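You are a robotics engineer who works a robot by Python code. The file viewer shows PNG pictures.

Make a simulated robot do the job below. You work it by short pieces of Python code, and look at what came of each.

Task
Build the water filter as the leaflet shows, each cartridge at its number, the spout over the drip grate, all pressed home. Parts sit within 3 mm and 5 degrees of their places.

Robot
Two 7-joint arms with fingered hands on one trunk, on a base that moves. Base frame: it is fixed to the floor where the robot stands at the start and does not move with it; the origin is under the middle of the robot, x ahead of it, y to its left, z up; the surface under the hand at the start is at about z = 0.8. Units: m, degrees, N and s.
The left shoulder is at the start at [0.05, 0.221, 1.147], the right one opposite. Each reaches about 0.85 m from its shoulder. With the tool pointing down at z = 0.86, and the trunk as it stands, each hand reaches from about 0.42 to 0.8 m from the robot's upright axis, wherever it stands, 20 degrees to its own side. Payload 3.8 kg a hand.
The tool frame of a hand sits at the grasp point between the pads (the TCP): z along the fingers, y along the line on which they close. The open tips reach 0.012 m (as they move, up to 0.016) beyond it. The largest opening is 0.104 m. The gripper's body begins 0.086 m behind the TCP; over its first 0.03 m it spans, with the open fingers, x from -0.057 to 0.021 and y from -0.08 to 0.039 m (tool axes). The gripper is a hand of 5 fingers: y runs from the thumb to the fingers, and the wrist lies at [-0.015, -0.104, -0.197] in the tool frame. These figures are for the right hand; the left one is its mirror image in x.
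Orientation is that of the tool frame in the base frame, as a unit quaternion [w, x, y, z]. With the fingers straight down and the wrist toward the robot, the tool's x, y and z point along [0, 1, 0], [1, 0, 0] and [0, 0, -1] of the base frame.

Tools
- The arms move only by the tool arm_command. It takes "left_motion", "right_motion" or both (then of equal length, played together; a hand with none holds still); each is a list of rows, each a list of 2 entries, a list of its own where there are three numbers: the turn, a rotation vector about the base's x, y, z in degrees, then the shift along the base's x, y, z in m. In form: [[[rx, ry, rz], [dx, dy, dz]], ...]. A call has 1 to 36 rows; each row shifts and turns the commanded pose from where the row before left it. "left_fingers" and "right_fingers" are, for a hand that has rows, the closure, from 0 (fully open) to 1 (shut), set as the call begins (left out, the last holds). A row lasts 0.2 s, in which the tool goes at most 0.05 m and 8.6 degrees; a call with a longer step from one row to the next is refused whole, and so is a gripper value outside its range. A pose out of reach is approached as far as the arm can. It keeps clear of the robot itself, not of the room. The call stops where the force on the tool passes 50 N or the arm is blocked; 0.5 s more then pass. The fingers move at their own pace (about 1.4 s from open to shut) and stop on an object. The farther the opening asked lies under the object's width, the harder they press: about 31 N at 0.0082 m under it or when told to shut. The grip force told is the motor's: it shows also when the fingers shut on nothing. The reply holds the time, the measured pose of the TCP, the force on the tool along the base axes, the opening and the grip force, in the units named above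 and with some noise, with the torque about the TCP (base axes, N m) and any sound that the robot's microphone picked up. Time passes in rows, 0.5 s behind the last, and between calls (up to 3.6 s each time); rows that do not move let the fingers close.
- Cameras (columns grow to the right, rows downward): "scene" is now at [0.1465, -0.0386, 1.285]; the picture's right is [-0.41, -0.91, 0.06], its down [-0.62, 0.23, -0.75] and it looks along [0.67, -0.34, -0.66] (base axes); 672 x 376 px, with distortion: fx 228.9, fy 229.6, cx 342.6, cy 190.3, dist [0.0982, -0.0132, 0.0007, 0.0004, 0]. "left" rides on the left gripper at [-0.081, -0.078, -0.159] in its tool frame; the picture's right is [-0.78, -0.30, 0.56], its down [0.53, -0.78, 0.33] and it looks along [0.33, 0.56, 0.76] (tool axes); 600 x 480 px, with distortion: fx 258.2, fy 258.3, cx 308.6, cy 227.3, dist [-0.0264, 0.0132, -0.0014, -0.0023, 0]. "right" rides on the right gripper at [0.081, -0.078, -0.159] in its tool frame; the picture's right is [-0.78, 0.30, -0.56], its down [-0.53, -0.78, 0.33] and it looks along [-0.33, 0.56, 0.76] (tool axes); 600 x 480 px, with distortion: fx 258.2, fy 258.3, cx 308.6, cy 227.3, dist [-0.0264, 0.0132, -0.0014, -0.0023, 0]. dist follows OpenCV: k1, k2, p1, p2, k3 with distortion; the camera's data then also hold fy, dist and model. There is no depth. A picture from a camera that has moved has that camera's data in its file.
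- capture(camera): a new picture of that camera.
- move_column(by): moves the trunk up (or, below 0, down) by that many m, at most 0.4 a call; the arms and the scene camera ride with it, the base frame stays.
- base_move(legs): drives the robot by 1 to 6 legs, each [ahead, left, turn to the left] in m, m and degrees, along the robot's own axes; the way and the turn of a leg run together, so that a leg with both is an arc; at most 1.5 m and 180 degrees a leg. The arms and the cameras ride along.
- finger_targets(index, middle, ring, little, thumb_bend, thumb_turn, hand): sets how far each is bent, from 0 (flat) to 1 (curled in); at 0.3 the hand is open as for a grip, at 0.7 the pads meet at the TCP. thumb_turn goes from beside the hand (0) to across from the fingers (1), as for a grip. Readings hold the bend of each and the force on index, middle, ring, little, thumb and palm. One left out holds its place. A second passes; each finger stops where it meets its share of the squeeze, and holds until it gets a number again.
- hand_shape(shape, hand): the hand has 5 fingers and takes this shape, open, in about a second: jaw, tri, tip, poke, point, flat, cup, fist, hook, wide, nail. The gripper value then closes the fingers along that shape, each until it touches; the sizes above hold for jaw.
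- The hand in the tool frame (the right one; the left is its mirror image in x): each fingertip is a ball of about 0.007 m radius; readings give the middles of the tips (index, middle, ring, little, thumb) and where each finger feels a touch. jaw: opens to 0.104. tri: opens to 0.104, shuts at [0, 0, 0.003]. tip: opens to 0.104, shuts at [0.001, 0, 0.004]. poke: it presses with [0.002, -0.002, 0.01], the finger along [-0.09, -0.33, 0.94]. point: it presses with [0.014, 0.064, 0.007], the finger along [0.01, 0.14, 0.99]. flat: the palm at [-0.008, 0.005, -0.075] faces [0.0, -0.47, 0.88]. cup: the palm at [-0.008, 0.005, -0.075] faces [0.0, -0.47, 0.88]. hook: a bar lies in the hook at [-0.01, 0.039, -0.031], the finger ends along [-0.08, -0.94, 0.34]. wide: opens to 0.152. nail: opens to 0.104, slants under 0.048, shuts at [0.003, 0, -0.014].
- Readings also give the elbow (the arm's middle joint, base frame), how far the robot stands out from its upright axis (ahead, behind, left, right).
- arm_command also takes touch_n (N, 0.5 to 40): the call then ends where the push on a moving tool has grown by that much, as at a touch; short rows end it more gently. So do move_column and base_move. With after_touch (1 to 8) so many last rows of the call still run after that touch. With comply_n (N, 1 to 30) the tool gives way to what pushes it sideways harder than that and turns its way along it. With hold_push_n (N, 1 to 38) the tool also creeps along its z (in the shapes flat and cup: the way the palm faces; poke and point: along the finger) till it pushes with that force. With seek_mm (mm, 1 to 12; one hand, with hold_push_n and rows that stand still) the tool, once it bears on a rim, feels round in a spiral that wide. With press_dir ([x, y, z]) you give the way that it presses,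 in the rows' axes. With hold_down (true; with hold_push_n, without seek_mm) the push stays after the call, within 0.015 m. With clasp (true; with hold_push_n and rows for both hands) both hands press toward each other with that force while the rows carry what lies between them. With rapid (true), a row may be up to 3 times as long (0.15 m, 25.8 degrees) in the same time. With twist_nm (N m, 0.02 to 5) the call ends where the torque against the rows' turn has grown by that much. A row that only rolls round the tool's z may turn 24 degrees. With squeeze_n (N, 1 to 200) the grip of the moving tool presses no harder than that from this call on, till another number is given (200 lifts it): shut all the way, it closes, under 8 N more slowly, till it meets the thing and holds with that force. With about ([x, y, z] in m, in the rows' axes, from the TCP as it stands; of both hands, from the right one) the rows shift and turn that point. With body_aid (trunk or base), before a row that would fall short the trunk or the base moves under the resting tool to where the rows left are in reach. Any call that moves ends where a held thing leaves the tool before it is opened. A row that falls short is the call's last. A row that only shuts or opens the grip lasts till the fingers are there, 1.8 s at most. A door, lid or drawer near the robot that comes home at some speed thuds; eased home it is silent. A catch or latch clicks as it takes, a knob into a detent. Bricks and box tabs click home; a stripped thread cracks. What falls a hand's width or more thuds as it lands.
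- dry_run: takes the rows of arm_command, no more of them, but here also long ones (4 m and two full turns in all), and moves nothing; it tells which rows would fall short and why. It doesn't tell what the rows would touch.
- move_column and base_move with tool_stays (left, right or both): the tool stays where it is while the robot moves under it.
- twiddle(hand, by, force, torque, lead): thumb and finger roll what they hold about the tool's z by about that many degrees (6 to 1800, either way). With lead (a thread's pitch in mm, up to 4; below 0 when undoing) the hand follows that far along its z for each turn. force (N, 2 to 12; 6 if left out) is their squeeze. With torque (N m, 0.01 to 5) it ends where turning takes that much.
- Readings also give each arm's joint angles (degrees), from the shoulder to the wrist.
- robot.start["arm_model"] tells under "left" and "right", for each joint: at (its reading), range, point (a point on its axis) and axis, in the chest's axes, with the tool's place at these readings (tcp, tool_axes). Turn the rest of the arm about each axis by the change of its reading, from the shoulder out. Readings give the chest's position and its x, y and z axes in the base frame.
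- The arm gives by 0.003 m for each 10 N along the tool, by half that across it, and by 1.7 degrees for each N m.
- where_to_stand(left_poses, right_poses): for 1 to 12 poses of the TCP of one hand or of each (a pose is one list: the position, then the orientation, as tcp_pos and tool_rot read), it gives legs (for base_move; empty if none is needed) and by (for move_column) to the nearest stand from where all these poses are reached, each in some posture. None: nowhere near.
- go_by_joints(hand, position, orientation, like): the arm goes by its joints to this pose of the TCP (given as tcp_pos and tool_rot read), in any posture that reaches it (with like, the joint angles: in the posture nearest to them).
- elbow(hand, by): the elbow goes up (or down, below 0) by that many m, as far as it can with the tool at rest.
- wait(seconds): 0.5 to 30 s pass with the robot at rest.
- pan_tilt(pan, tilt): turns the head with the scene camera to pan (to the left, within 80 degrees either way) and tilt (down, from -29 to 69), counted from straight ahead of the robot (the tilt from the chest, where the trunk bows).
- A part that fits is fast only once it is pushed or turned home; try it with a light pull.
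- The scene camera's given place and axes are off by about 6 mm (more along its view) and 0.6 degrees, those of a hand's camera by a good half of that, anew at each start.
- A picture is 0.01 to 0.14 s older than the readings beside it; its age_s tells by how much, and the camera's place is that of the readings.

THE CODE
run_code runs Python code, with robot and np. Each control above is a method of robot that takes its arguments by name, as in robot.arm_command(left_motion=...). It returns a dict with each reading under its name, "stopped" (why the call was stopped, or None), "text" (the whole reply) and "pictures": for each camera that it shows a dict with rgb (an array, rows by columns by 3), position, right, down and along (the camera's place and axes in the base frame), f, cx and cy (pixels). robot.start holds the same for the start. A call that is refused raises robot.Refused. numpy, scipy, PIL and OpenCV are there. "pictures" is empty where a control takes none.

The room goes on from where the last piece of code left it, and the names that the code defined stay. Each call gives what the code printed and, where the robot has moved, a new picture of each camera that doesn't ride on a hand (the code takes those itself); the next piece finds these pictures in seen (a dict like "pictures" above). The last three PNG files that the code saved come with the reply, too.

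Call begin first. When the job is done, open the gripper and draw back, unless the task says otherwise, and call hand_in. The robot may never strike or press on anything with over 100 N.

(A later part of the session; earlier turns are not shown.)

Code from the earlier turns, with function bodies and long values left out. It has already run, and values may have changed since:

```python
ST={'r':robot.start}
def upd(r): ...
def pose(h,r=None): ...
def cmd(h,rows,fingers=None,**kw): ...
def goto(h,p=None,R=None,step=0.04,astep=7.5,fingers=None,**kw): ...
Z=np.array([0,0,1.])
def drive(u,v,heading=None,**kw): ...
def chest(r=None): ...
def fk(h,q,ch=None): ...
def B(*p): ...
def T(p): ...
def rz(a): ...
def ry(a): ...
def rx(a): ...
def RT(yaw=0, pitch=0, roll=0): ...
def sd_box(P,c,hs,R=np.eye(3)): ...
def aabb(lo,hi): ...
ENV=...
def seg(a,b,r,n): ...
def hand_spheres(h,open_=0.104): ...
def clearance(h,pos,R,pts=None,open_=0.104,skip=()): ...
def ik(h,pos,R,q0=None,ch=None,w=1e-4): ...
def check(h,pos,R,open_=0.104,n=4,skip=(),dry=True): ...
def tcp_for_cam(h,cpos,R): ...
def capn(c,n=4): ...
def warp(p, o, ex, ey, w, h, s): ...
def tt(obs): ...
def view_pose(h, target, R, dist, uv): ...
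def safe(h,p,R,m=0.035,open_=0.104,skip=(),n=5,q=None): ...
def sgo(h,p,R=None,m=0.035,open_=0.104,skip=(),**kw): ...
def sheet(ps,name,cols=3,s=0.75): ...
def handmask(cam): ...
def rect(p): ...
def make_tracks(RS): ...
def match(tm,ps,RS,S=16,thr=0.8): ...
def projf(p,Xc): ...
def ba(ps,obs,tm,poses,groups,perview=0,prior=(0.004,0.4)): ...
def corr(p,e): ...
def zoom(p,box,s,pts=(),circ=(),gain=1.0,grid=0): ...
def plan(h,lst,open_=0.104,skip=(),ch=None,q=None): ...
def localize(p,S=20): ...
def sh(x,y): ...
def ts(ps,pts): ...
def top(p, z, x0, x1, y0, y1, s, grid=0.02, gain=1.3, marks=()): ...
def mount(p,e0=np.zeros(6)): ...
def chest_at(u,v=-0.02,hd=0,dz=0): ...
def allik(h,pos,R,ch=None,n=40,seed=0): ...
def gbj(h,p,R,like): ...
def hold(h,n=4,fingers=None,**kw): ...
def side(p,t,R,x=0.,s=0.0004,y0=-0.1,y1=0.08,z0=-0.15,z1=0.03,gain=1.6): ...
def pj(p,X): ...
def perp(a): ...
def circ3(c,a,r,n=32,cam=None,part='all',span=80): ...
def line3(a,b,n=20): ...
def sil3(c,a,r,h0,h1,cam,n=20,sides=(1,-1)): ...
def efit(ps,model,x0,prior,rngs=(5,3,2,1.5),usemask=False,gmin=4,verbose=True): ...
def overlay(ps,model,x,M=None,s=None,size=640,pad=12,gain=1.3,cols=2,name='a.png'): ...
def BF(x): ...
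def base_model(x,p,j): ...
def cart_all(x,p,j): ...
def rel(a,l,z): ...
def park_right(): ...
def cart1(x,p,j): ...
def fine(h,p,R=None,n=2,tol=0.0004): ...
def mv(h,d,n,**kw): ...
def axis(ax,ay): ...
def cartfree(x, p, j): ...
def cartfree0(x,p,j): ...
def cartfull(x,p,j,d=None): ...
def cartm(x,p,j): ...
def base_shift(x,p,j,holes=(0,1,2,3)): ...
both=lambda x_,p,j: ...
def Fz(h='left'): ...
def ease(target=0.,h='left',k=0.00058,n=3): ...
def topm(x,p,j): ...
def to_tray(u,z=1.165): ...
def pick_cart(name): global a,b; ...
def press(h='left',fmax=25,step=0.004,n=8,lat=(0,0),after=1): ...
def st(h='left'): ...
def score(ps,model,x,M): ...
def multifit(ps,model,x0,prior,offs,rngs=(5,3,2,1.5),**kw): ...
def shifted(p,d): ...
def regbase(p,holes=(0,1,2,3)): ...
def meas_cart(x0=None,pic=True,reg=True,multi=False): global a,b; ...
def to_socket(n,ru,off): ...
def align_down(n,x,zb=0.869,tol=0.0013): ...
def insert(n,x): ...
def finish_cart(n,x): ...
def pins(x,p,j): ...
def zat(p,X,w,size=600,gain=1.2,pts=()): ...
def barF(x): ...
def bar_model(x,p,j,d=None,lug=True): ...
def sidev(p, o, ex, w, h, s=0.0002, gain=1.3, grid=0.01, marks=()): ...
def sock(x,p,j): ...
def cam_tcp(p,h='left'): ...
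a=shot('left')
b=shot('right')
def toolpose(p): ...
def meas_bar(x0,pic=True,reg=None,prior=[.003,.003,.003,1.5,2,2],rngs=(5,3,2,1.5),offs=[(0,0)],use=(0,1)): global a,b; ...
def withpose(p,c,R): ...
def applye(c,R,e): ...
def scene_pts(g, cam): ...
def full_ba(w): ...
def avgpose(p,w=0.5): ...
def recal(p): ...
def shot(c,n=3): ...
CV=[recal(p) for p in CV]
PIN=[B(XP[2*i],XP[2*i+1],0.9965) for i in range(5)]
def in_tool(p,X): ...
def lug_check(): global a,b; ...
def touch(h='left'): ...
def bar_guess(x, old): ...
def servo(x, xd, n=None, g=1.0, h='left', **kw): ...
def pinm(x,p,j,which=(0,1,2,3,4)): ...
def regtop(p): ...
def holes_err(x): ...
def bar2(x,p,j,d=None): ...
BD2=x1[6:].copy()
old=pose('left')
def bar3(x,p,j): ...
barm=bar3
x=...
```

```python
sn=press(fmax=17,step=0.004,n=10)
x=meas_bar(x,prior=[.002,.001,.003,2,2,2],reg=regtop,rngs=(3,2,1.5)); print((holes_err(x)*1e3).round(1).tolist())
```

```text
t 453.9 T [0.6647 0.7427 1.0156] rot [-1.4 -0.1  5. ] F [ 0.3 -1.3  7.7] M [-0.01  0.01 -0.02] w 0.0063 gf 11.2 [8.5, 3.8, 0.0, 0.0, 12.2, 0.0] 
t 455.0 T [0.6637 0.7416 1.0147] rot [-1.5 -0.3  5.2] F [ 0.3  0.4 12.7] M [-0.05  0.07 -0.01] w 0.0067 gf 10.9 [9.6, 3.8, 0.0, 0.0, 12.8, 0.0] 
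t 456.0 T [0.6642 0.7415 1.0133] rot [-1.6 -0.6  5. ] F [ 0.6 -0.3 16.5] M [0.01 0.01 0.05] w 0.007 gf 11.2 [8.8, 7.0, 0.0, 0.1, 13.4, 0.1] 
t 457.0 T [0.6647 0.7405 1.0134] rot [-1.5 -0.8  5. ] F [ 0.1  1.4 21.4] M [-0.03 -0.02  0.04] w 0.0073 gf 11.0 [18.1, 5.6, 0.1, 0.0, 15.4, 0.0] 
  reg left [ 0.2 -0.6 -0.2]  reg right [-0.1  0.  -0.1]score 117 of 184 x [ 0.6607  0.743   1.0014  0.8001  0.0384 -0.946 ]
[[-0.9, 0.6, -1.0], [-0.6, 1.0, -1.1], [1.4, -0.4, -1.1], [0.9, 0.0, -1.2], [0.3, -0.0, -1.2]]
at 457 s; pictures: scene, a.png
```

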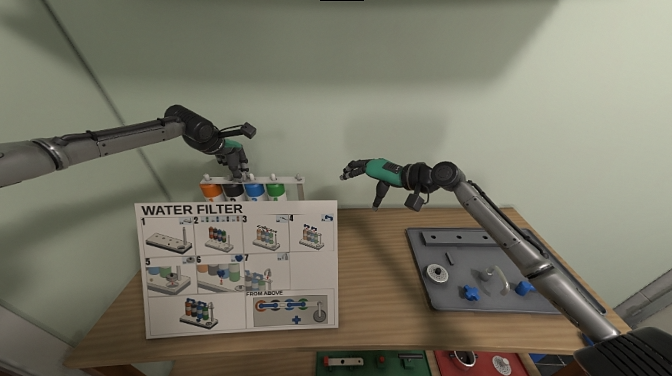

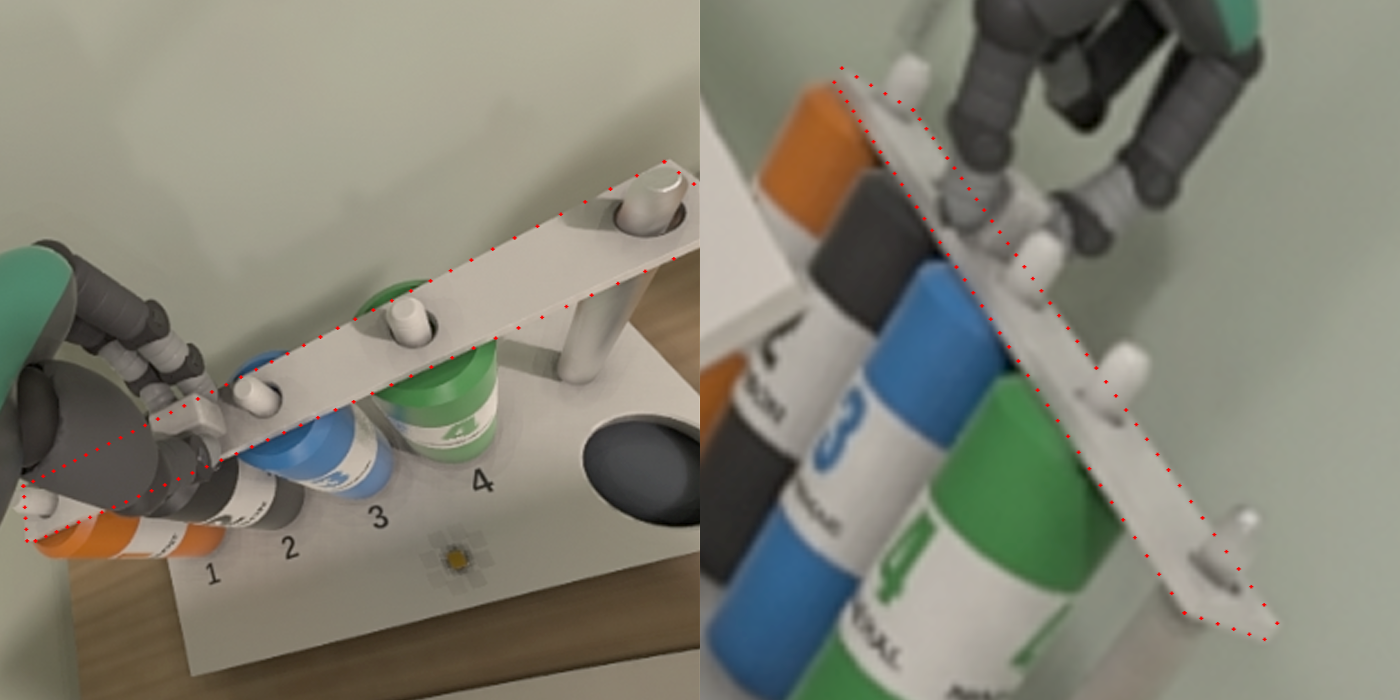

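```python
ease(0.5); st()
hold('left',2,1.0,squeeze_n=3); hold('left',3,0.72); st()
mv('left',[0,0,0.07],5,touch_n=5); st()
upd(robot.wait(seconds=0.5))
x=meas_bar(x,prior=[.002,.001,.003,2,2,2],reg=regtop,rngs=(3,2,1.5)); print((holes_err(x)*1e3).round(1).tolist())
BARV=[a,b]
ENV['bar']=aabb([0.645,0.56,0.99],[0.677,0.852,1.022])
def park_right(): return sgo('right',rel(0.50,-0.20,1.11),RT(50,25))
def to_tray(u,v=-0.03):
    park_right()
    t=T(pose('left')[0]); assert sgo('left',B(t[0],t[1],1.12),open_=0.05,m=0.02)
    assert sgo('left',rel(0.60,0.2,1.13),RT(),open_=0.05,m=0.02)
    drive(u,v,-48)
to_tray(-0.22,-0.15)
print(ST['r']['left_joint angles'])
```

```text
t 458.7 T [0.6641 0.7422 1.0135] rot [-1.3  0.   5. ] F [-0.9  0.2  1.5] M [-0.02 -0.02  0.02] w 0.0076 gf 10.7 [7.1, 4.7, 0.0, 0.0, 12.1, 0.0] 
t 461.1 T [0.6651 0.7424 1.0128] rot [-1.3  0.1  5. ] F [0.3 0.6 0.2] M [ 0.02 -0.02 -0.01] w 0.0293 gf 0.0 [0.0, 0.1, 0.1, 0.1, 0.1, 0.0] 
t 464.4 T [0.6639 0.7421 1.0815] rot [-1.3  0.1  5. ] F [-0.5  0.  -0.2] M [ 0.01 -0.01  0.  ] w 0.0292 gf 0.2 [0.1, 0.0, 0.0, 0.1, 0.0, 0.0] 
  reg left [ 0.4  0.3 -1. ]  reg right [ 0.3 -0.3  1. ]score 132 of 184 x [ 0.6602  0.7417  1.0002  0.5873 -0.1246 -0.7475]
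[[-1.1, -0.6, -2.5], [-1.0, -0.3, -2.3], [0.7, -1.6, -2.2], [0.1, -1.3, -2.0], [-0.9, -1.3, -1.9]]
base at [-0.2325 -0.1496  0.    ] -48.6
[108.0, 49.0, -98.4, 91.8, 73.3, -66.2, 47.7]
at 473 s; pictures: scene, a.png
```

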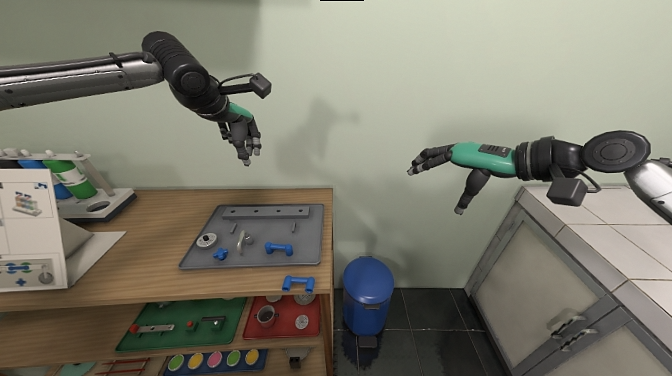

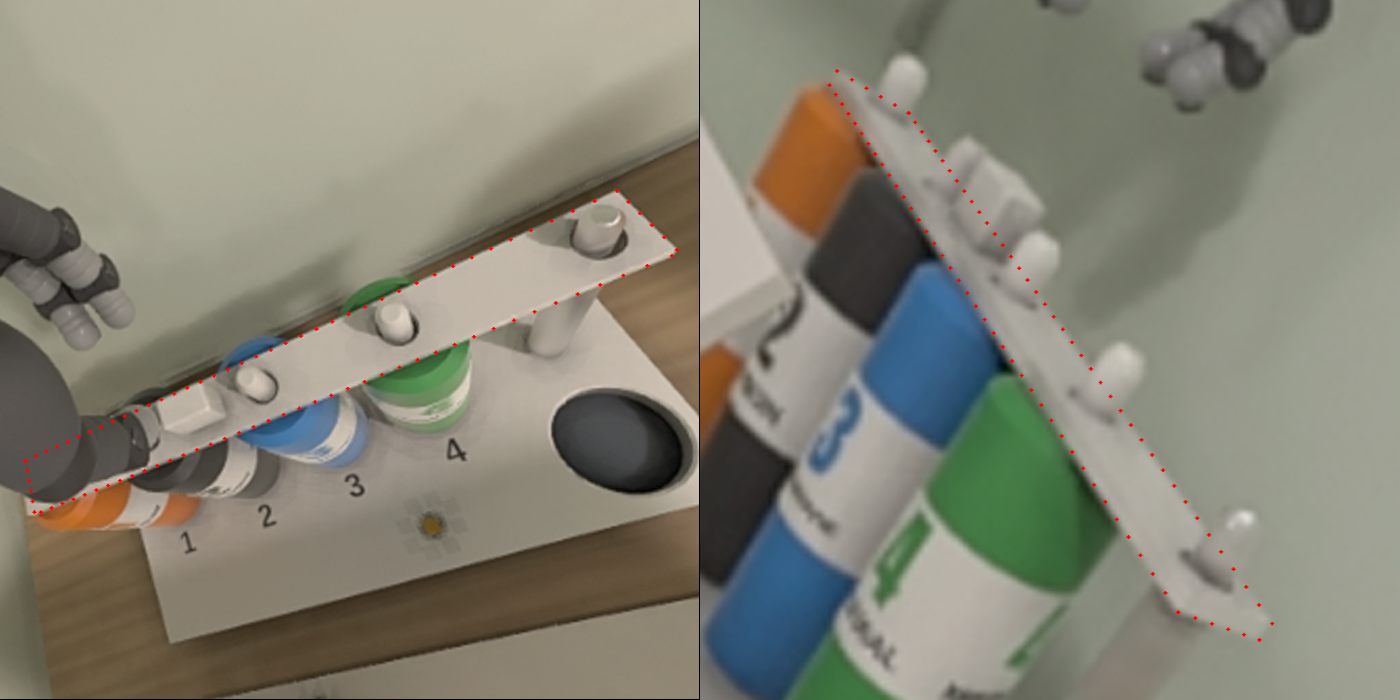

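```python
BV=[]
for p,R in [(B(0.425,-0.047,0.92),RT(-5)),(B(0.36,-0.08,0.92),RT(0,10))]:
    if sgo('left',p,R,open_=0.03,m=0.025):
        upd(robot.wait(seconds=0.5)); BV.append(shot('left'))
sgo('left',B(0.40,0.02,0.98),RT(-5),open_=0.03)
for p,R in [(B(0.42,-0.26,0.92),RT(50,20)),(B(0.37,-0.27,0.87),RT(25,40))]:
    if sgo('right',p,R,m=0.03):
        upd(robot.wait(seconds=0.5)); BV.append(shot('right'))
sheet(BV,'a.png',2,1.2)
```

```text
at 483 s; pictures: scene, a.png
```

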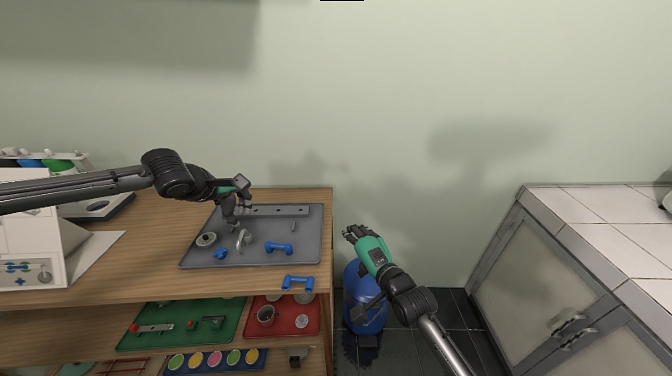

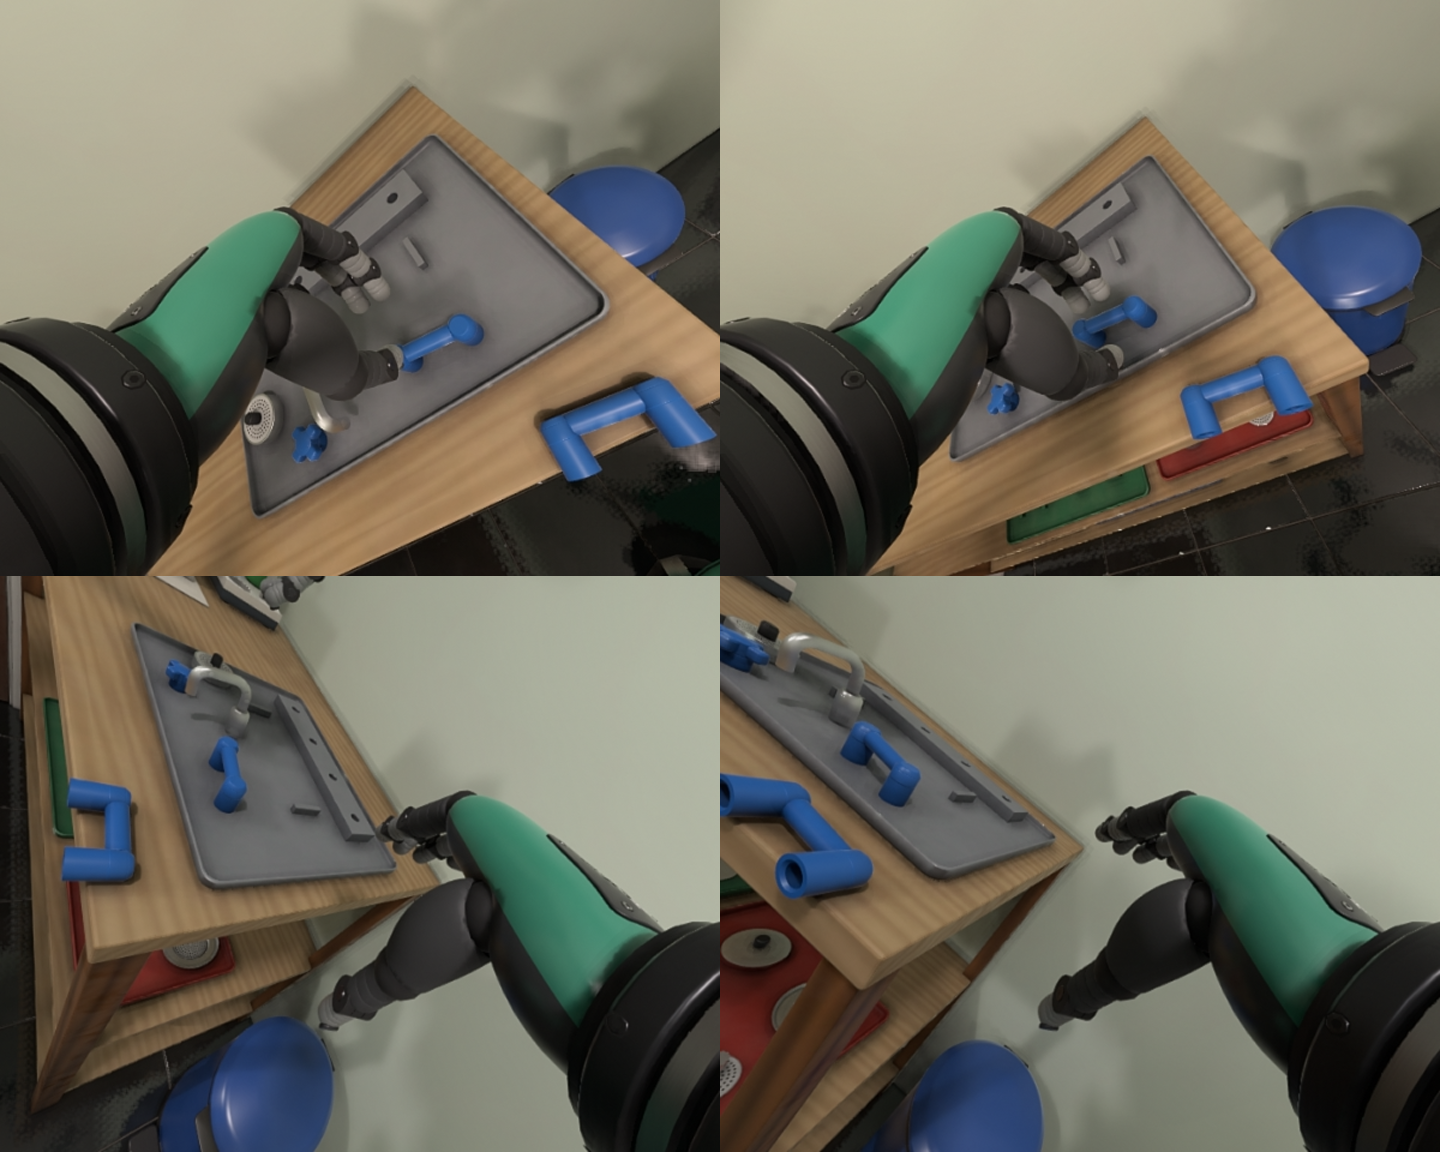

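```python
def blueim(p):
    f=p['rgb'].astype(float); m=(f[...,2]-f[...,0])/(f[...,2]+f[...,0]+10)
    q=dict(p); g=np.clip((m+0.08)/0.42,0,1)*150; q['rgb']=np.dstack([g,g,g]).astype(np.uint8); return q
def bridge(x,p,j,d=None):
    d=x[6:] if d is None else d  # leg r, leg h, tube r, tube h
    F,Rb=barF(x); n=Rb[:,2]; L=[]; s_=np.sign((p['position']-F(0,0,d[1]/2))@n)
    for s in (1,-1):
        c=F(0,s*0.031); L+=sil3(c,n,d[0],0.002,d[1]-0.004,p,8)
        below=(p['position']-c)@n<0; above=(p['position']-c)@n>d[1]
        L+=[circ3(c,n,d[0],8,p,'far' if below else 'near',65),circ3(c+n*(d[1]-0.0015),n,d[0]-0.0005,8,p,'far' if above else 'near',55)]
    L+=sil3(F(0,0,d[3]),Rb[:,1],d[2],-0.016,0.016,p,10)
    return L
print(tt([(BV[0],sh(461,325)),(BV[1],sh(1131,304)),(BV[2],sh(233,783)),(BV[3],sh(908,770))]))
x0=[0.4275,-0.047,0.804,-6,0,0,0.0095,0.037,0.007,0.028]
XBr,M=multifit([blueim(p) for p in BV+CV[1:3]],bridge,x0,[.003,.003,.002,3,.2,.2,.001,.004,.001,.003],[(0,0),(0.003,0),(-0.003,0)],gmin=15,rngs=(5,4,3,2,1.5))
BRD=XBr[6:].copy(); brm=lambda x,p,j: bridge(x,p,j,BRD)
print(tt([(BV[1],sh(1210,436)),(BV[2],sh(70,793)),(BV[3],sh(726,794))]),tt([(BV[1],sh(1293,409)),(BV[2],sh(65,863)),(BV[3],sh(791,876))]))
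overlay(BV,brm,XBr,None,size=450,cols=2);
```

```text
(array([ 0.4208, -0.078 ,  0.8371]), [[-0.3, 1.0], [0.9, 1.3], [1.7, 0.2], [0.6, -0.3]])
score 294 of 504 x [ 0.427  -0.0462  0.8043 -8.3308 -0.1548 -0.0183  0.0109  0.0348  0.0073  0.0275]
(array([ 0.3045, -0.0916,  0.8136]), [[-0.7, -1.7], [-1.9, -0.4], [-0.5, 0.4]]) (array([ 0.3005, -0.1495,  0.8099]), [[-0.2, 0.2], [-0.3, 0.1], [0.8, 0.0]])
at 483 s; pictures: a.png
```

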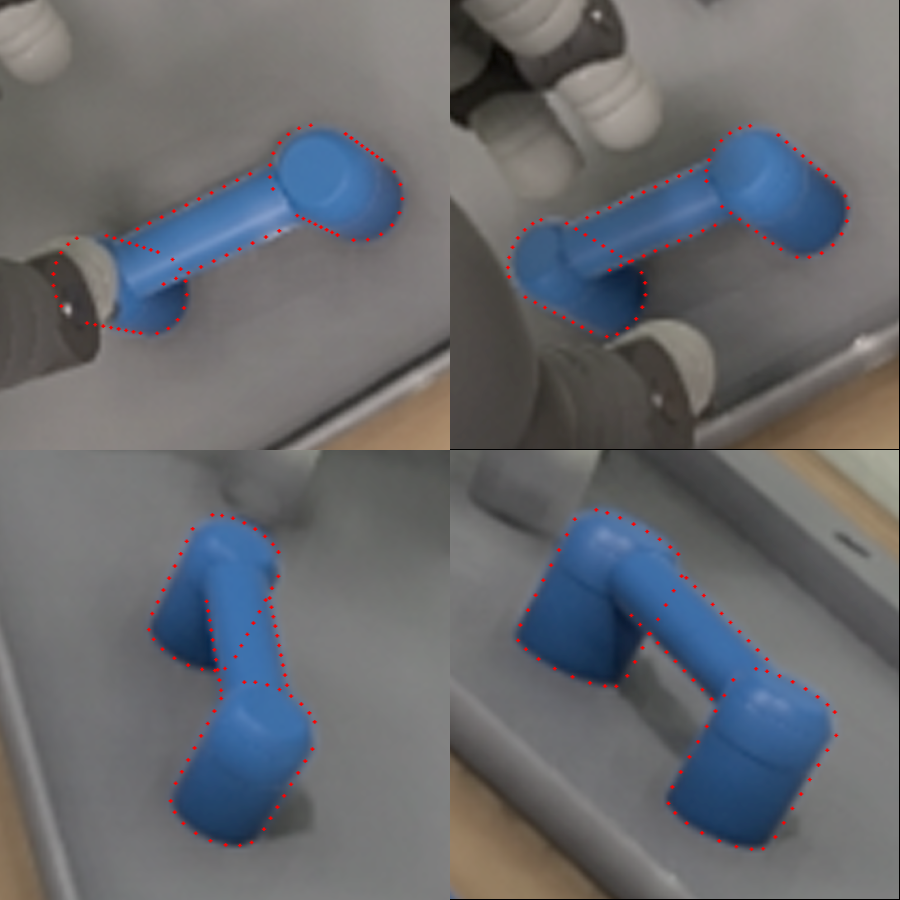

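```python
XB2,M=multifit([blueim(p) for p in BV],brm,[0.3025,-0.1205,0.8105,-4,0,90],[.003,.003,.002,3,.2,.5],[(0,0),(0.003,0),(-0.003,0)],gmin=15,rngs=(5,4,3,2,1.5))
sgo('right',B(0.42,-0.30,0.94),RT(50,20),m=0.03)
def hover_part(x,tool_off,R,h0=0.05,open_=0.03,skip=('tray',)):
    F,Rb=barF(x); tgt=F(*tool_off)
    assert sgo('left',tgt+Z*0.08,R,open_=open_,m=0.015,skip=skip)
    goto('left',tgt+Z*0.025,R,step=0.015)
    r=goto('left',tgt,R,step=0.006,touch_n=3); st(); return r
hover_part(XBr[:6],(0,0,0.0315),RT(XBr[3]))
def meas_br(x0,prior=[.002,.002,.002,2,2,3],offs=[(0,0)],use=(0,1),pic=True,reg=None,rngs=(4,3,2,1.5)):
    global a,b
    a=shot('left');b=shot('right')
    if reg: a=reg(a); b=reg(b)
    x,M=multifit([blueim([a,b][i]) for i in use],brm,x0,prior,offs,gmin=15,rngs=rngs)
    if pic: overlay([a,b],brm,x,None,size=600,pad=35)
    return x
x=meas_br(XBr[:6],prior=[.002,.002,.001,2,.1,.1]); print('tube in tool',in_tool(a,barF(x)[0](0,0,0.0275)))
```

```text
score 145 of 336 x [ 0.3022 -0.1199  0.8119 -4.5081 -0.3675 91.408 ]
goto err [-0.0011  0.0031 -0.0003] 0.1
t 488.3 T [ 0.4283 -0.0476  0.837 ] rot [ 0.1 -0.  -8.4] F [-0.4  0.6  0.7] M [-0.01 -0.01  0.03] w 0.0293 gf 0.0 [0.0, 0.0, 0.1, 0.1, 0.0, 0.0] 
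score 69 of 168 x [ 0.4267 -0.0462  0.8047 -8.7128 -0.2008 -0.0204]
tube in tool [ 0.0008 -0.0015  0.0054]
at 488 s; pictures: scene, a.png
```

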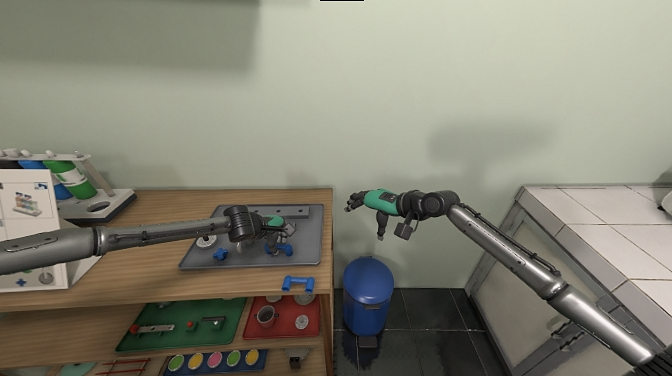

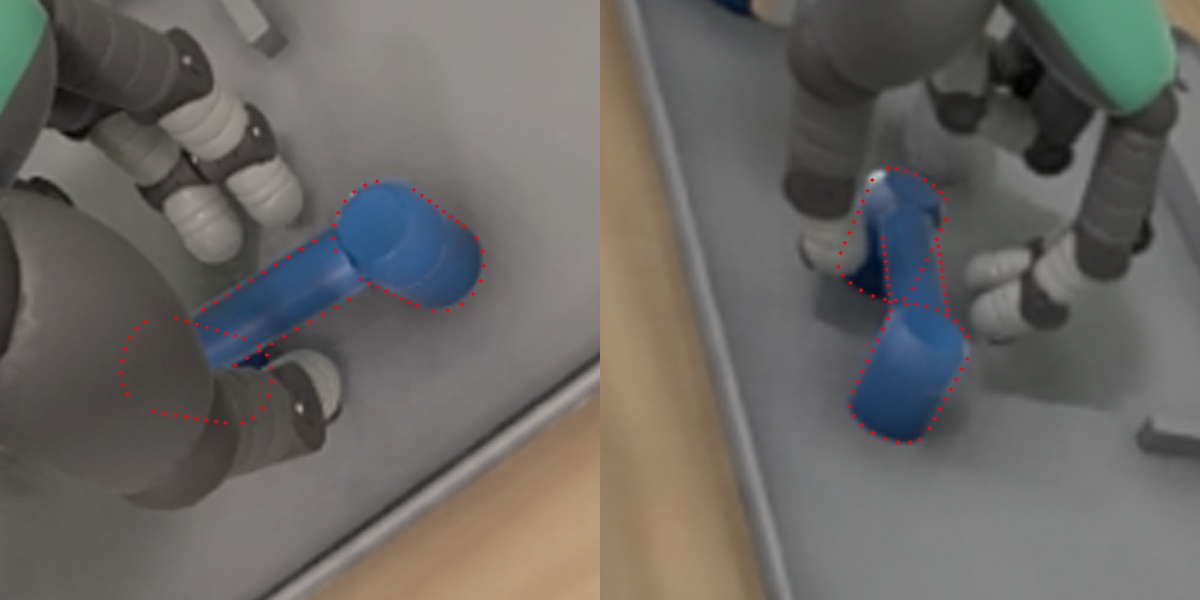

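```python
mv('left',[0,0.0003,-0.0018],2); st()
hold('left',1,1.0,squeeze_n=5); hold('left',3); st(); touch()
hold('left',3,1.0,squeeze_n=10); st(); touch()
old=pose('left'); mv('left',[0,0,0.02],5); st(); touch(); x=bar_guess(x,old)
x=meas_br(x,prior=[.003,.003,.002,3,3,8],offs=[(0,0,0,0,0,d) for d in (-8,0,8)]); print('tube in tool',in_tool(a,barF(x)[0](0,0,0.0275)))
```

```text
t 488.9 T [ 0.4284 -0.0469  0.8357] rot [-0.3 -0.1 -8.4] F [-0.2 -0.5 -0.5] M [ 0.02 -0.04  0.04] w 0.0293 gf 0.1 [0.0, 0.0, 0.0, 0.0, 0.0, 0.1] 
t 491.3 T [ 0.4282 -0.047   0.8359] rot [-0.4 -0.1 -8.5] F [-0.5  0.2  0. ] M [-0.01  0.02  0.01] w 0.0085 gf 4.8 [3.2, 3.0, 0.0, 0.0, 6.0, 0.1] 
  tips [[-0.0099, 0.0111, 0.0035], [0.0094, 0.0123, 0.0045]] [0.0003, -0.0139, 0.003] touch ['left_touch: [[-0.0094, 0.0063, 0.0044], [0.0096, 0.0064, 0.0041], -, -, [0.0, -0.0087, 0.0046]]']
t 492.0 T [ 0.4282 -0.0469  0.836 ] rot [-0.4 -0.1 -8.4] F [ 0.2 -0.1  0.9] M [-0.05 -0.04  0.02] w 0.0072 gf 10.3 [5.5, 4.9, 0.0, 0.1, 9.9, 0.0] 
  tips [[-0.0093, 0.0119, 0.0056], [0.0082, 0.0116, 0.0046]] [0.0003, -0.0139, 0.003] touch ['left_touch: [[-0.0086, 0.0067, 0.0038], [0.0078, 0.0065, 0.0042], -, -, [-0.0001, -0.0087, 0.0039]]']
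t 493.4 T [ 0.4276 -0.0459  0.8546] rot [-0.3 -0.1 -8.5] F [-0.1 -0.  -1.2] M [-0.01 -0.01  0.  ] w 0.0074 gf 10.3 [5.4, 5.0, 0.0, 0.0, 10.1, 0.0] 
  tips [[-0.0092, 0.0108, 0.0039], [0.0082, 0.0116, 0.0046]] [0.0003, -0.0139, 0.003] touch ['left_touch: [[-0.0089, 0.0062, 0.0044], [0.0084, 0.0064, 0.0036], -, -, [0.0007, -0.0084, 0.0044]]']
score 65 of 168 x [ 0.4249 -0.0466  0.8238 -9.557  -0.5327 -0.8372]
tube in tool [-0.0003 -0.0028  0.0036]
at 493 s; pictures: scene, a.png
```

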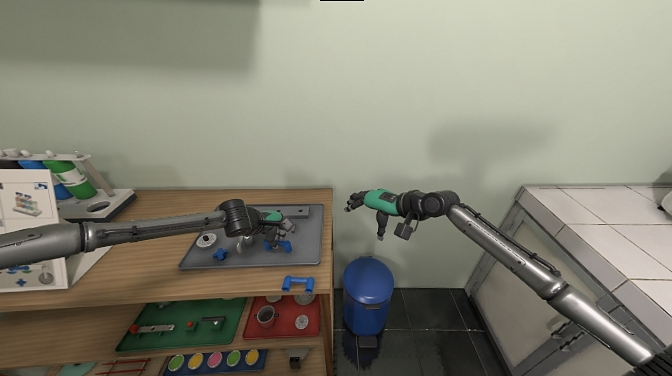

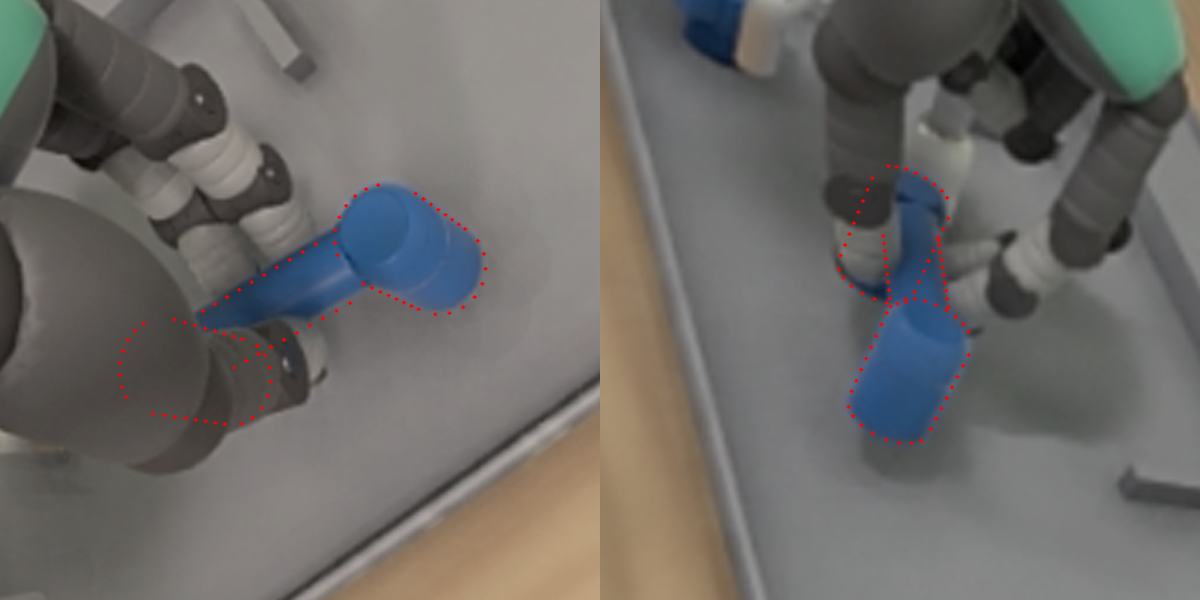

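```python
def carry_to_base(ru,v=-0.03):
    mv('left',[0,0,0.08],4)
    park_right()
    assert sgo('left',rel(0.61,0.2,1.12),RT(1),open_=0.02,m=0.02,step=0.03)
    drive(ru,v,-48); st(); print(T(ST['r']['left_elbow']),ST['r']['left_joint angles'])
old=a['tool']; carry_to_base(0.46); x=bar_guess(x,old); print(x)
def bridge_target(i,z): 
    p,q=T(PIN[i]),T(PIN[i+1]); m=(p+q)/2; return np.r_[m[:2],z,np.degrees(np.arctan2(-(p-q)[0],(p-q)[1])),0,0]
plan('left',[(B(0.663,0.804,1.09),RT(1)),(B(0.663,0.804,1.035),RT(1))],0.02,('bar','pins','c1','c2'))
old=pose('left'); servo(x,bridge_target(0,1.075)); x=bar_guess(x,old); st()
old=pose('left'); servo(x,bridge_target(0,1.033)); x=bar_guess(x,old); st()
sgo('right',B(0.60,0.44,1.05),RT(55,32),m=0.03); upd(robot.wait(seconds=0.5))
XBAR=np.array([0.6606,0.7421,1.0008,0.6,0,0])
def top_model(x,p,j):
    L=bar3(XBAR+np.r_[x[:3],0,0,0],p,0)+base_shift(x,p,j,())
    for i in range(5): c=PIN[i]+B(x[:3]); L+=sil3(c,Z,0.0059,0.007,0.018,p,5)+[circ3(c-Z*0.007,Z,0.0256,10,p,'near',40)][:int(i<4)]
    return L
def regtop(p):
    xs,_=efit([p],top_model,[0,0,0],[.0007,.0007,.0007],rngs=(2,1.5,1.5),usemask=True,verbose=False)
    print('  reg',p['cam'],(xs*1e3).round(1),end=''); return shifted(p,-xs)
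x=meas_br(x,reg=regtop,offs=[(0,0,0,0,0,d) for d in (-5,0,5)]); sheet([a,b],'b.png',2,1.1)
```

```text
goto err [-0.0012 -0.0029 -0.0018] 0.3
goto err [ 0.0001 -0.0011  0.0038] 0.2
base at [ 0.4772 -0.0344  0.    ] -47.8
t 502.6 T [0.5757 0.6837 1.1219] rot [0.1 0.2 1.7] F [-1.1  0.6 -0.6] M [-0.01 -0.04  0.  ] w 0.0088 gf 10.2 [5.8, 4.7, 0.1, 0.1, 10.5, 0.1] 
[0.2056 0.8867 1.3036] [104.6, 45.9, -96.8, 87.9, 71.6, -66.1, 48.3]
[ 0.5731  0.6833  1.0908  0.6596 -0.1064 -0.4325]
[0.663 0.804 1.09 ] [ 96.  39. -92.  52.  82. -56.  16.] 0.0 elb [0.23 0.86 1.27] [('wall', (0.05, 'hand4')), ('lwall', (0.081, 'arm6')), ('c3', (0.089, 'hand0'))]
[0.663 0.804 1.035] [ 91.  39. -93.  52.  81. -51.  18.] 0.0 elb [0.23 0.86 1.25] [('wall', (0.05, 'hand4')), ('c3', (0.055, 'hand0')), ('lwall', (0.081, 'arm6'))]
t 505.4 T [0.6628 0.8029 1.1049] rot [0.5 0.6 1.7] F [-0.2  0.1 -0.7] M [-0.02  0.01 -0.02] w 0.0088 gf 10.2 [5.9, 4.7, 0.0, 0.1, 10.4, 0.1] 
t 506.4 T [0.6634 0.8056 1.0655] rot [-0.1  0.7  1.2] F [0.6 0.1 0.2] M [-0.01 -0.01 -0.02] w 0.0088 gf 10.1 [5.9, 4.6, 0.1, 0.1, 10.4, 0.0] 
  reg left [-0.4 -0.5 -0.6]  reg right [-0.6  0.   1. ]score 83 of 168 x [ 0.6633  0.8061  1.0343  1.4051  0.1179 -3.7778]
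at 509 s; pictures: scene, a.png, b.png
```

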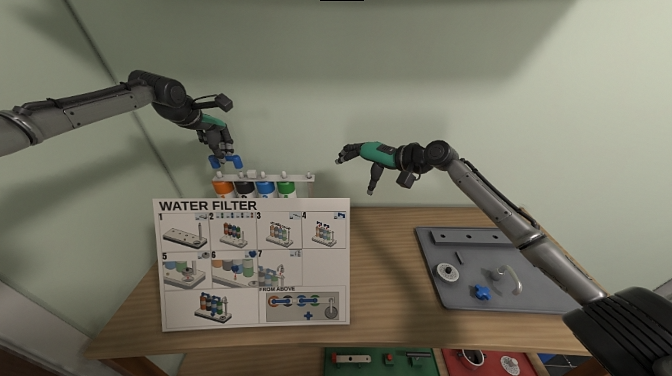

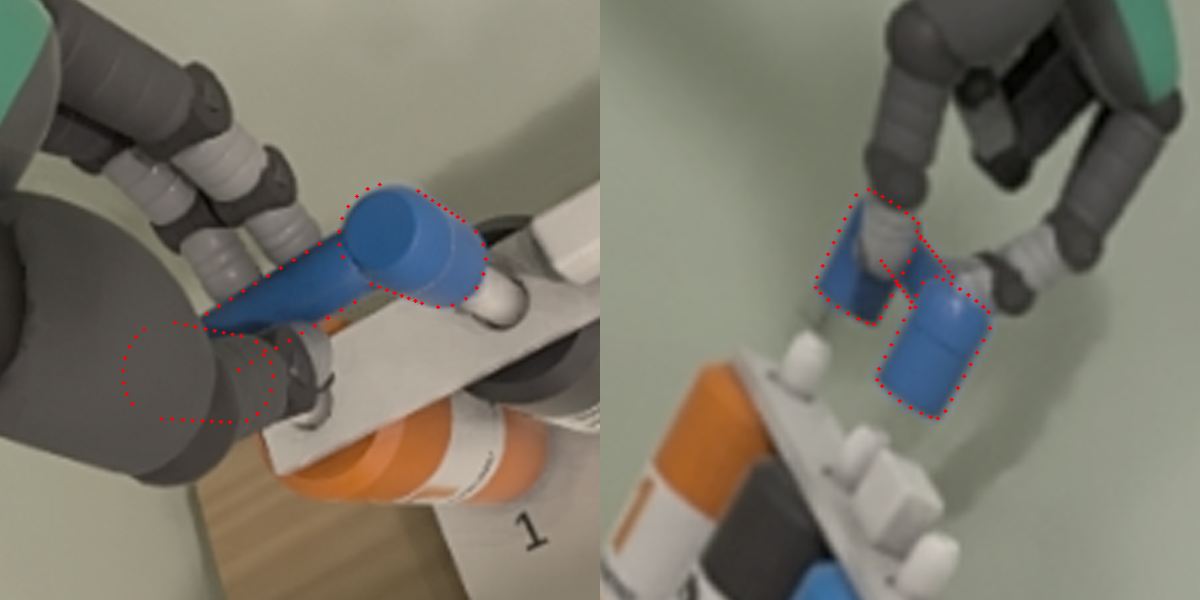

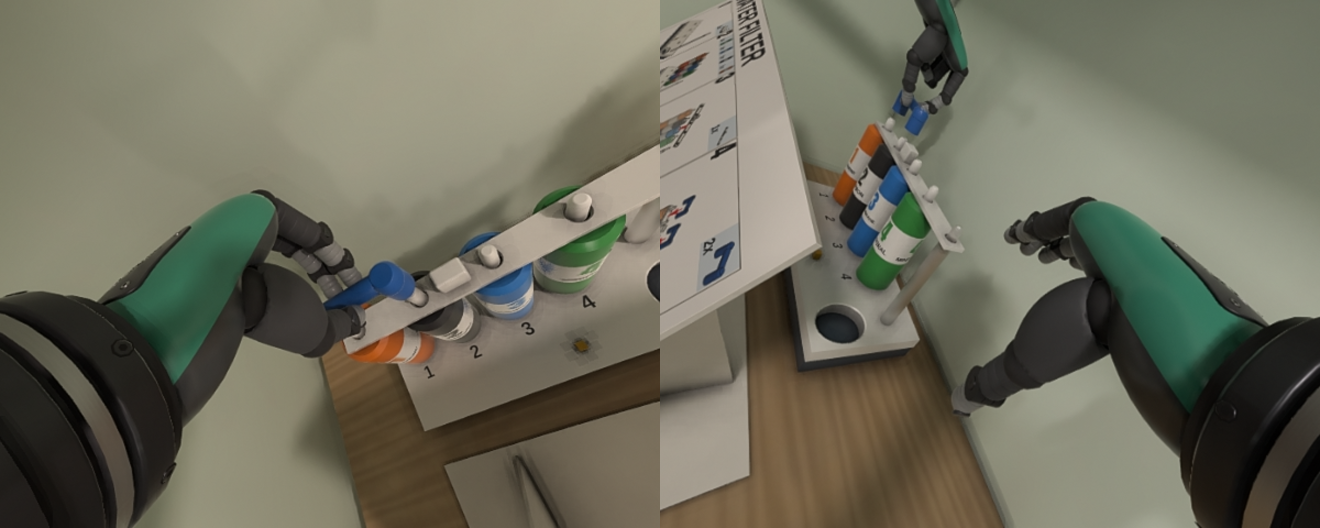

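```python
def align_br(i,x,z=1.025):
    XD=bridge_target(i,z)
    for k_ in range(5):
        old=pose('left'); xd=XD.copy()
        if k_>0: xd[4:]=x[4:]; xd[3]=x[3] if abs(x[3]-XD[3])<1 else XD[3]
        servo(x,xd,g=1.0 if k_==0 else 0.7); x=bar_guess(x,old)
        x=meas_br(x,reg=regtop,prior=[.002,.002,.002,1.5,1,2],rngs=(3,2,1.5))
        F,_=barF(x); e=np.array([T(F(0,s*0.031))-T(PIN[j]) for s,j in ((1,i),(-1,i+1))]); print('   ',(e*1e3).round(1).tolist())
        if np.linalg.norm(e[:,:2],axis=1).max()<0.0014: break
    return x
x=align_br(0,x)
old=pose('left'); r=mv('left',[0,0,-0.024],16,touch_n=4); st(); touch(); x=bar_guess(x,old)
x=meas_br(x,reg=regtop,offs=[(0,0,0),(0,0,0.002)])
```

```text
reg left [-0.3  0.4 -0.9]  reg right [-0.7  0.8  0.9]score 79 of 168 x [ 0.6605  0.8029  1.026   0.2023  0.0123 -0.9815]
    [[-0.1, -1.5, 29.5], [-0.4, -1.1, 29.5]]
  reg left [ 0.5 -0.3 -0.1]  reg right [-0.8  0.7  0.9]score 79 of 168 x [ 0.661   0.8042  1.0254  0.0827  0.0008 -0.9917]
    [[0.5, -0.1, 28.9], [0.1, 0.2, 28.9]]
t 513.6 T [0.6643 0.8033 1.0334] rot [-0.   4.4  0.2] F [-0.5 -0.8  0.6] M [ 0.02 -0.04  0.01] w 0.0089 gf 10.1 [6.0, 3.9, 0.1, 0.0, 10.3, 0.0] 
  tips [[-0.008, 0.0098, 0.004], [0.0094, 0.011, 0.0033]] [0.0, -0.0134, 0.0033] touch ['left_touch: [[-0.009, 0.0069, 0.0019], [0.0089, 0.0062, 0.0023], -, -, [-0.0003, -0.0086, 0.0046]]']
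  reg left [ 1.3  0.4 -1.7]  reg right [-0.7  0.8  1. ]score 78 of 168 x [0.661  0.8044 1.0026 0.3528 0.4526 0.4239]
at 514 s; pictures: scene, a.png
```

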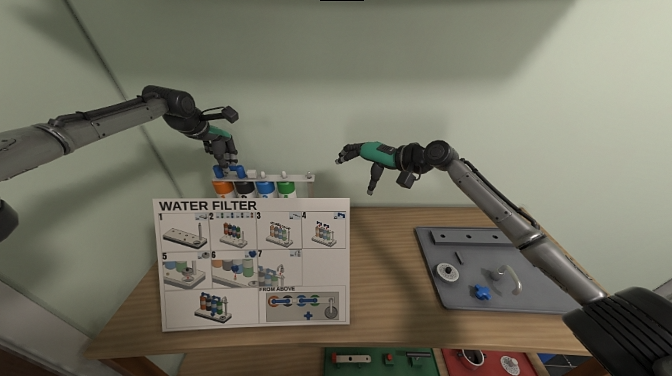

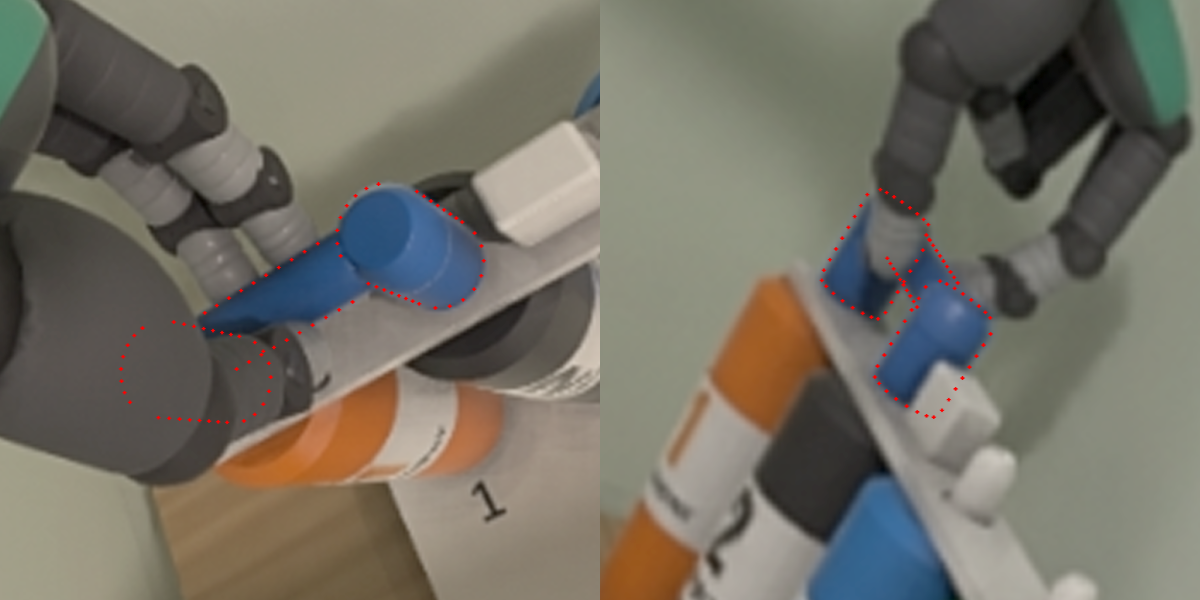

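```python
sn=press(fmax=8,step=0.003,n=5); touch()
x=meas_br(x,reg=regtop,offs=[(0,0,0),(0,0,-0.002)])
```

```text
t 514.7 T [0.6635 0.8035 1.0314] rot [-0.2  4.4  0.3] F [-1.3 -0.7  2.6] M [-0.01 -0.02  0.03] w 0.0088 gf 9.8 [5.9, 3.9, 0.0, 0.0, 11.8, 0.0] ['heard: snap']
t 515.7 T [0.6639 0.8044 1.0312] rot [-0.2  4.3  0.3] F [-0.8  1.3  6.9] M [-0.02 -0.02  0.01] w 0.0096 gf 10.5 [6.0, 4.9, 0.1, 0.0, 12.5, 0.0] 
t 516.7 T [0.6621 0.8023 1.0313] rot [-0.3  4.   0.3] F [-0.1  0.1 10.1] M [-0.04  0.01  0.01] w 0.0093 gf 10.0 [5.8, 5.1, 0.0, 0.0, 11.8, 0.1] 
  tips [[-0.0082, 0.01, 0.0039], [0.0094, 0.0108, 0.0029]] [-0.0002, -0.0151, 0.0024] touch ['left_touch: [[-0.008, 0.0047, 0.0028], [0.0093, 0.0052, 0.0029], -, -, [-0.0001, -0.0106, 0.0013]]']
  reg left [-0.  -0.5  0.4]  reg right [-0.2  0.6  0.6]score 74 of 168 x [ 0.6604  0.8045  1.0018  0.7388  0.5091 -1.3379]
at 517 s; pictures: scene, a.png
```

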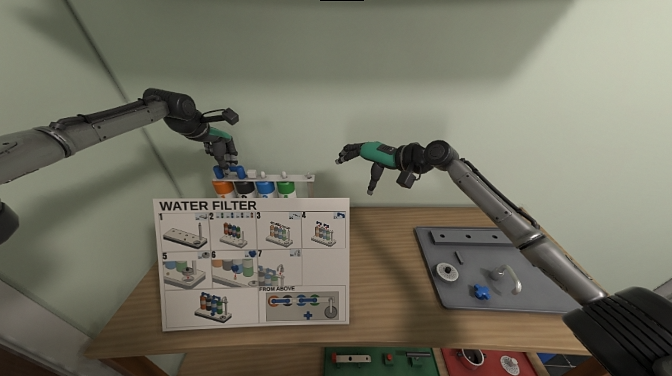

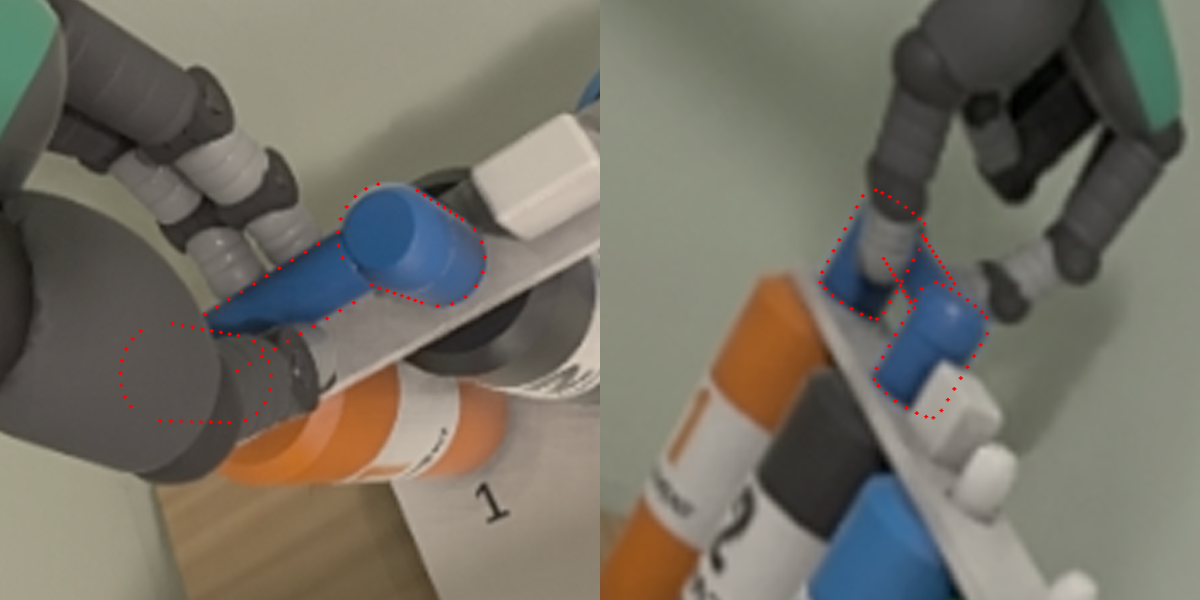

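```python
ease(0); mv('left',[0,0,0.004],2); st(); touch(); ease(0)
hold('left',2,1.0,squeeze_n=3); hold('left',3,0.72); st()
mv('left',[0,0,0.04],4,touch_n=5)
upd(robot.hand_shape(shape='poke',hand='left')); st(); print(ST['r']['left_fingertips'])
def poke_at(P_,fmax=20,R=None,zclear=0.012):
    # P_: world point on a top face
    R=RT(0,15) if R is None else R
    tip=np.array(ST['r']['left_fingertips'][0]); tcp=P_+Z*0.007-R@tip
    goto('left',tcp+Z*zclear,R,step=0.015)
    r=mv('left',[0,0,-zclear-0.004],8,touch_n=3); st()
    sn=press(fmax=fmax,step=0.006,n=8); touch()
    t,Rr=pose('left'); print('  tip bottom z',(t+Rr@np.array(ST['r']['left_fingertips'][0]))[2]-0.007)
    ease(0,n=2); mv('left',[0,0,zclear+0.006],3); return sn
plan('left',[(PIN[1]+Z*0.055,RT(0,15))],0.02,('bar','pins','c1','c2'))
```

```text
t 519.7 T [0.6636 0.8033 1.035 ] rot [-0.   4.4  0.3] F [-1.   1.7 -1.2] M [-0.    0.01  0.02] w 0.009 gf 9.9 [4.9, 4.3, 0.0, 0.0, 10.0, 0.0] 
  tips [[-0.0082, 0.01, 0.0039], [0.0087, 0.0109, 0.0039]] [0.0003, -0.0135, 0.0024] touch ['left_touch: [[-0.008, 0.0061, 0.0039], [0.0076, 0.006, 0.0029], -, -, [0.0006, -0.0088, 0.0044]]']
t 522.5 T [0.6639 0.8025 1.0352] rot [-0.   4.4  0.3] F [-0.4  0.5 -0.3] M [0.03 0.02 0.  ] w 0.0257 gf 0.1 [0.0, 0.1, 0.1, 0.1, 0.0, 0.1] 
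t 526.7 T [0.661  0.8045 1.0764] rot [-0.   4.4  0.3] F [ 0.4 -0.2 -0.5] M [0.   0.   0.03] w 0.0001 gf 0.0 [0.0, 0.0, 0.0, 0.1, 0.1, 0.0] 
[[-0.0016, 0.0058, 0.0039], [0.0091, -0.0047, -0.0456], [0.0256, -0.0069, -0.0481], [0.0378, -0.0089, -0.0551], [-0.0106, -0.0003, -0.0364]]
[0.661 0.773 1.052] [ 88.  49. -89.  74.  58. -42.  40.] 0.0 elb [0.2  0.9  1.23] [('c3', (0.039, 'hand32')), ('lwall', (0.04, 'arm6')), ('handle', (0.048, 'arm6'))]
at 527 s; pictures: scene
```

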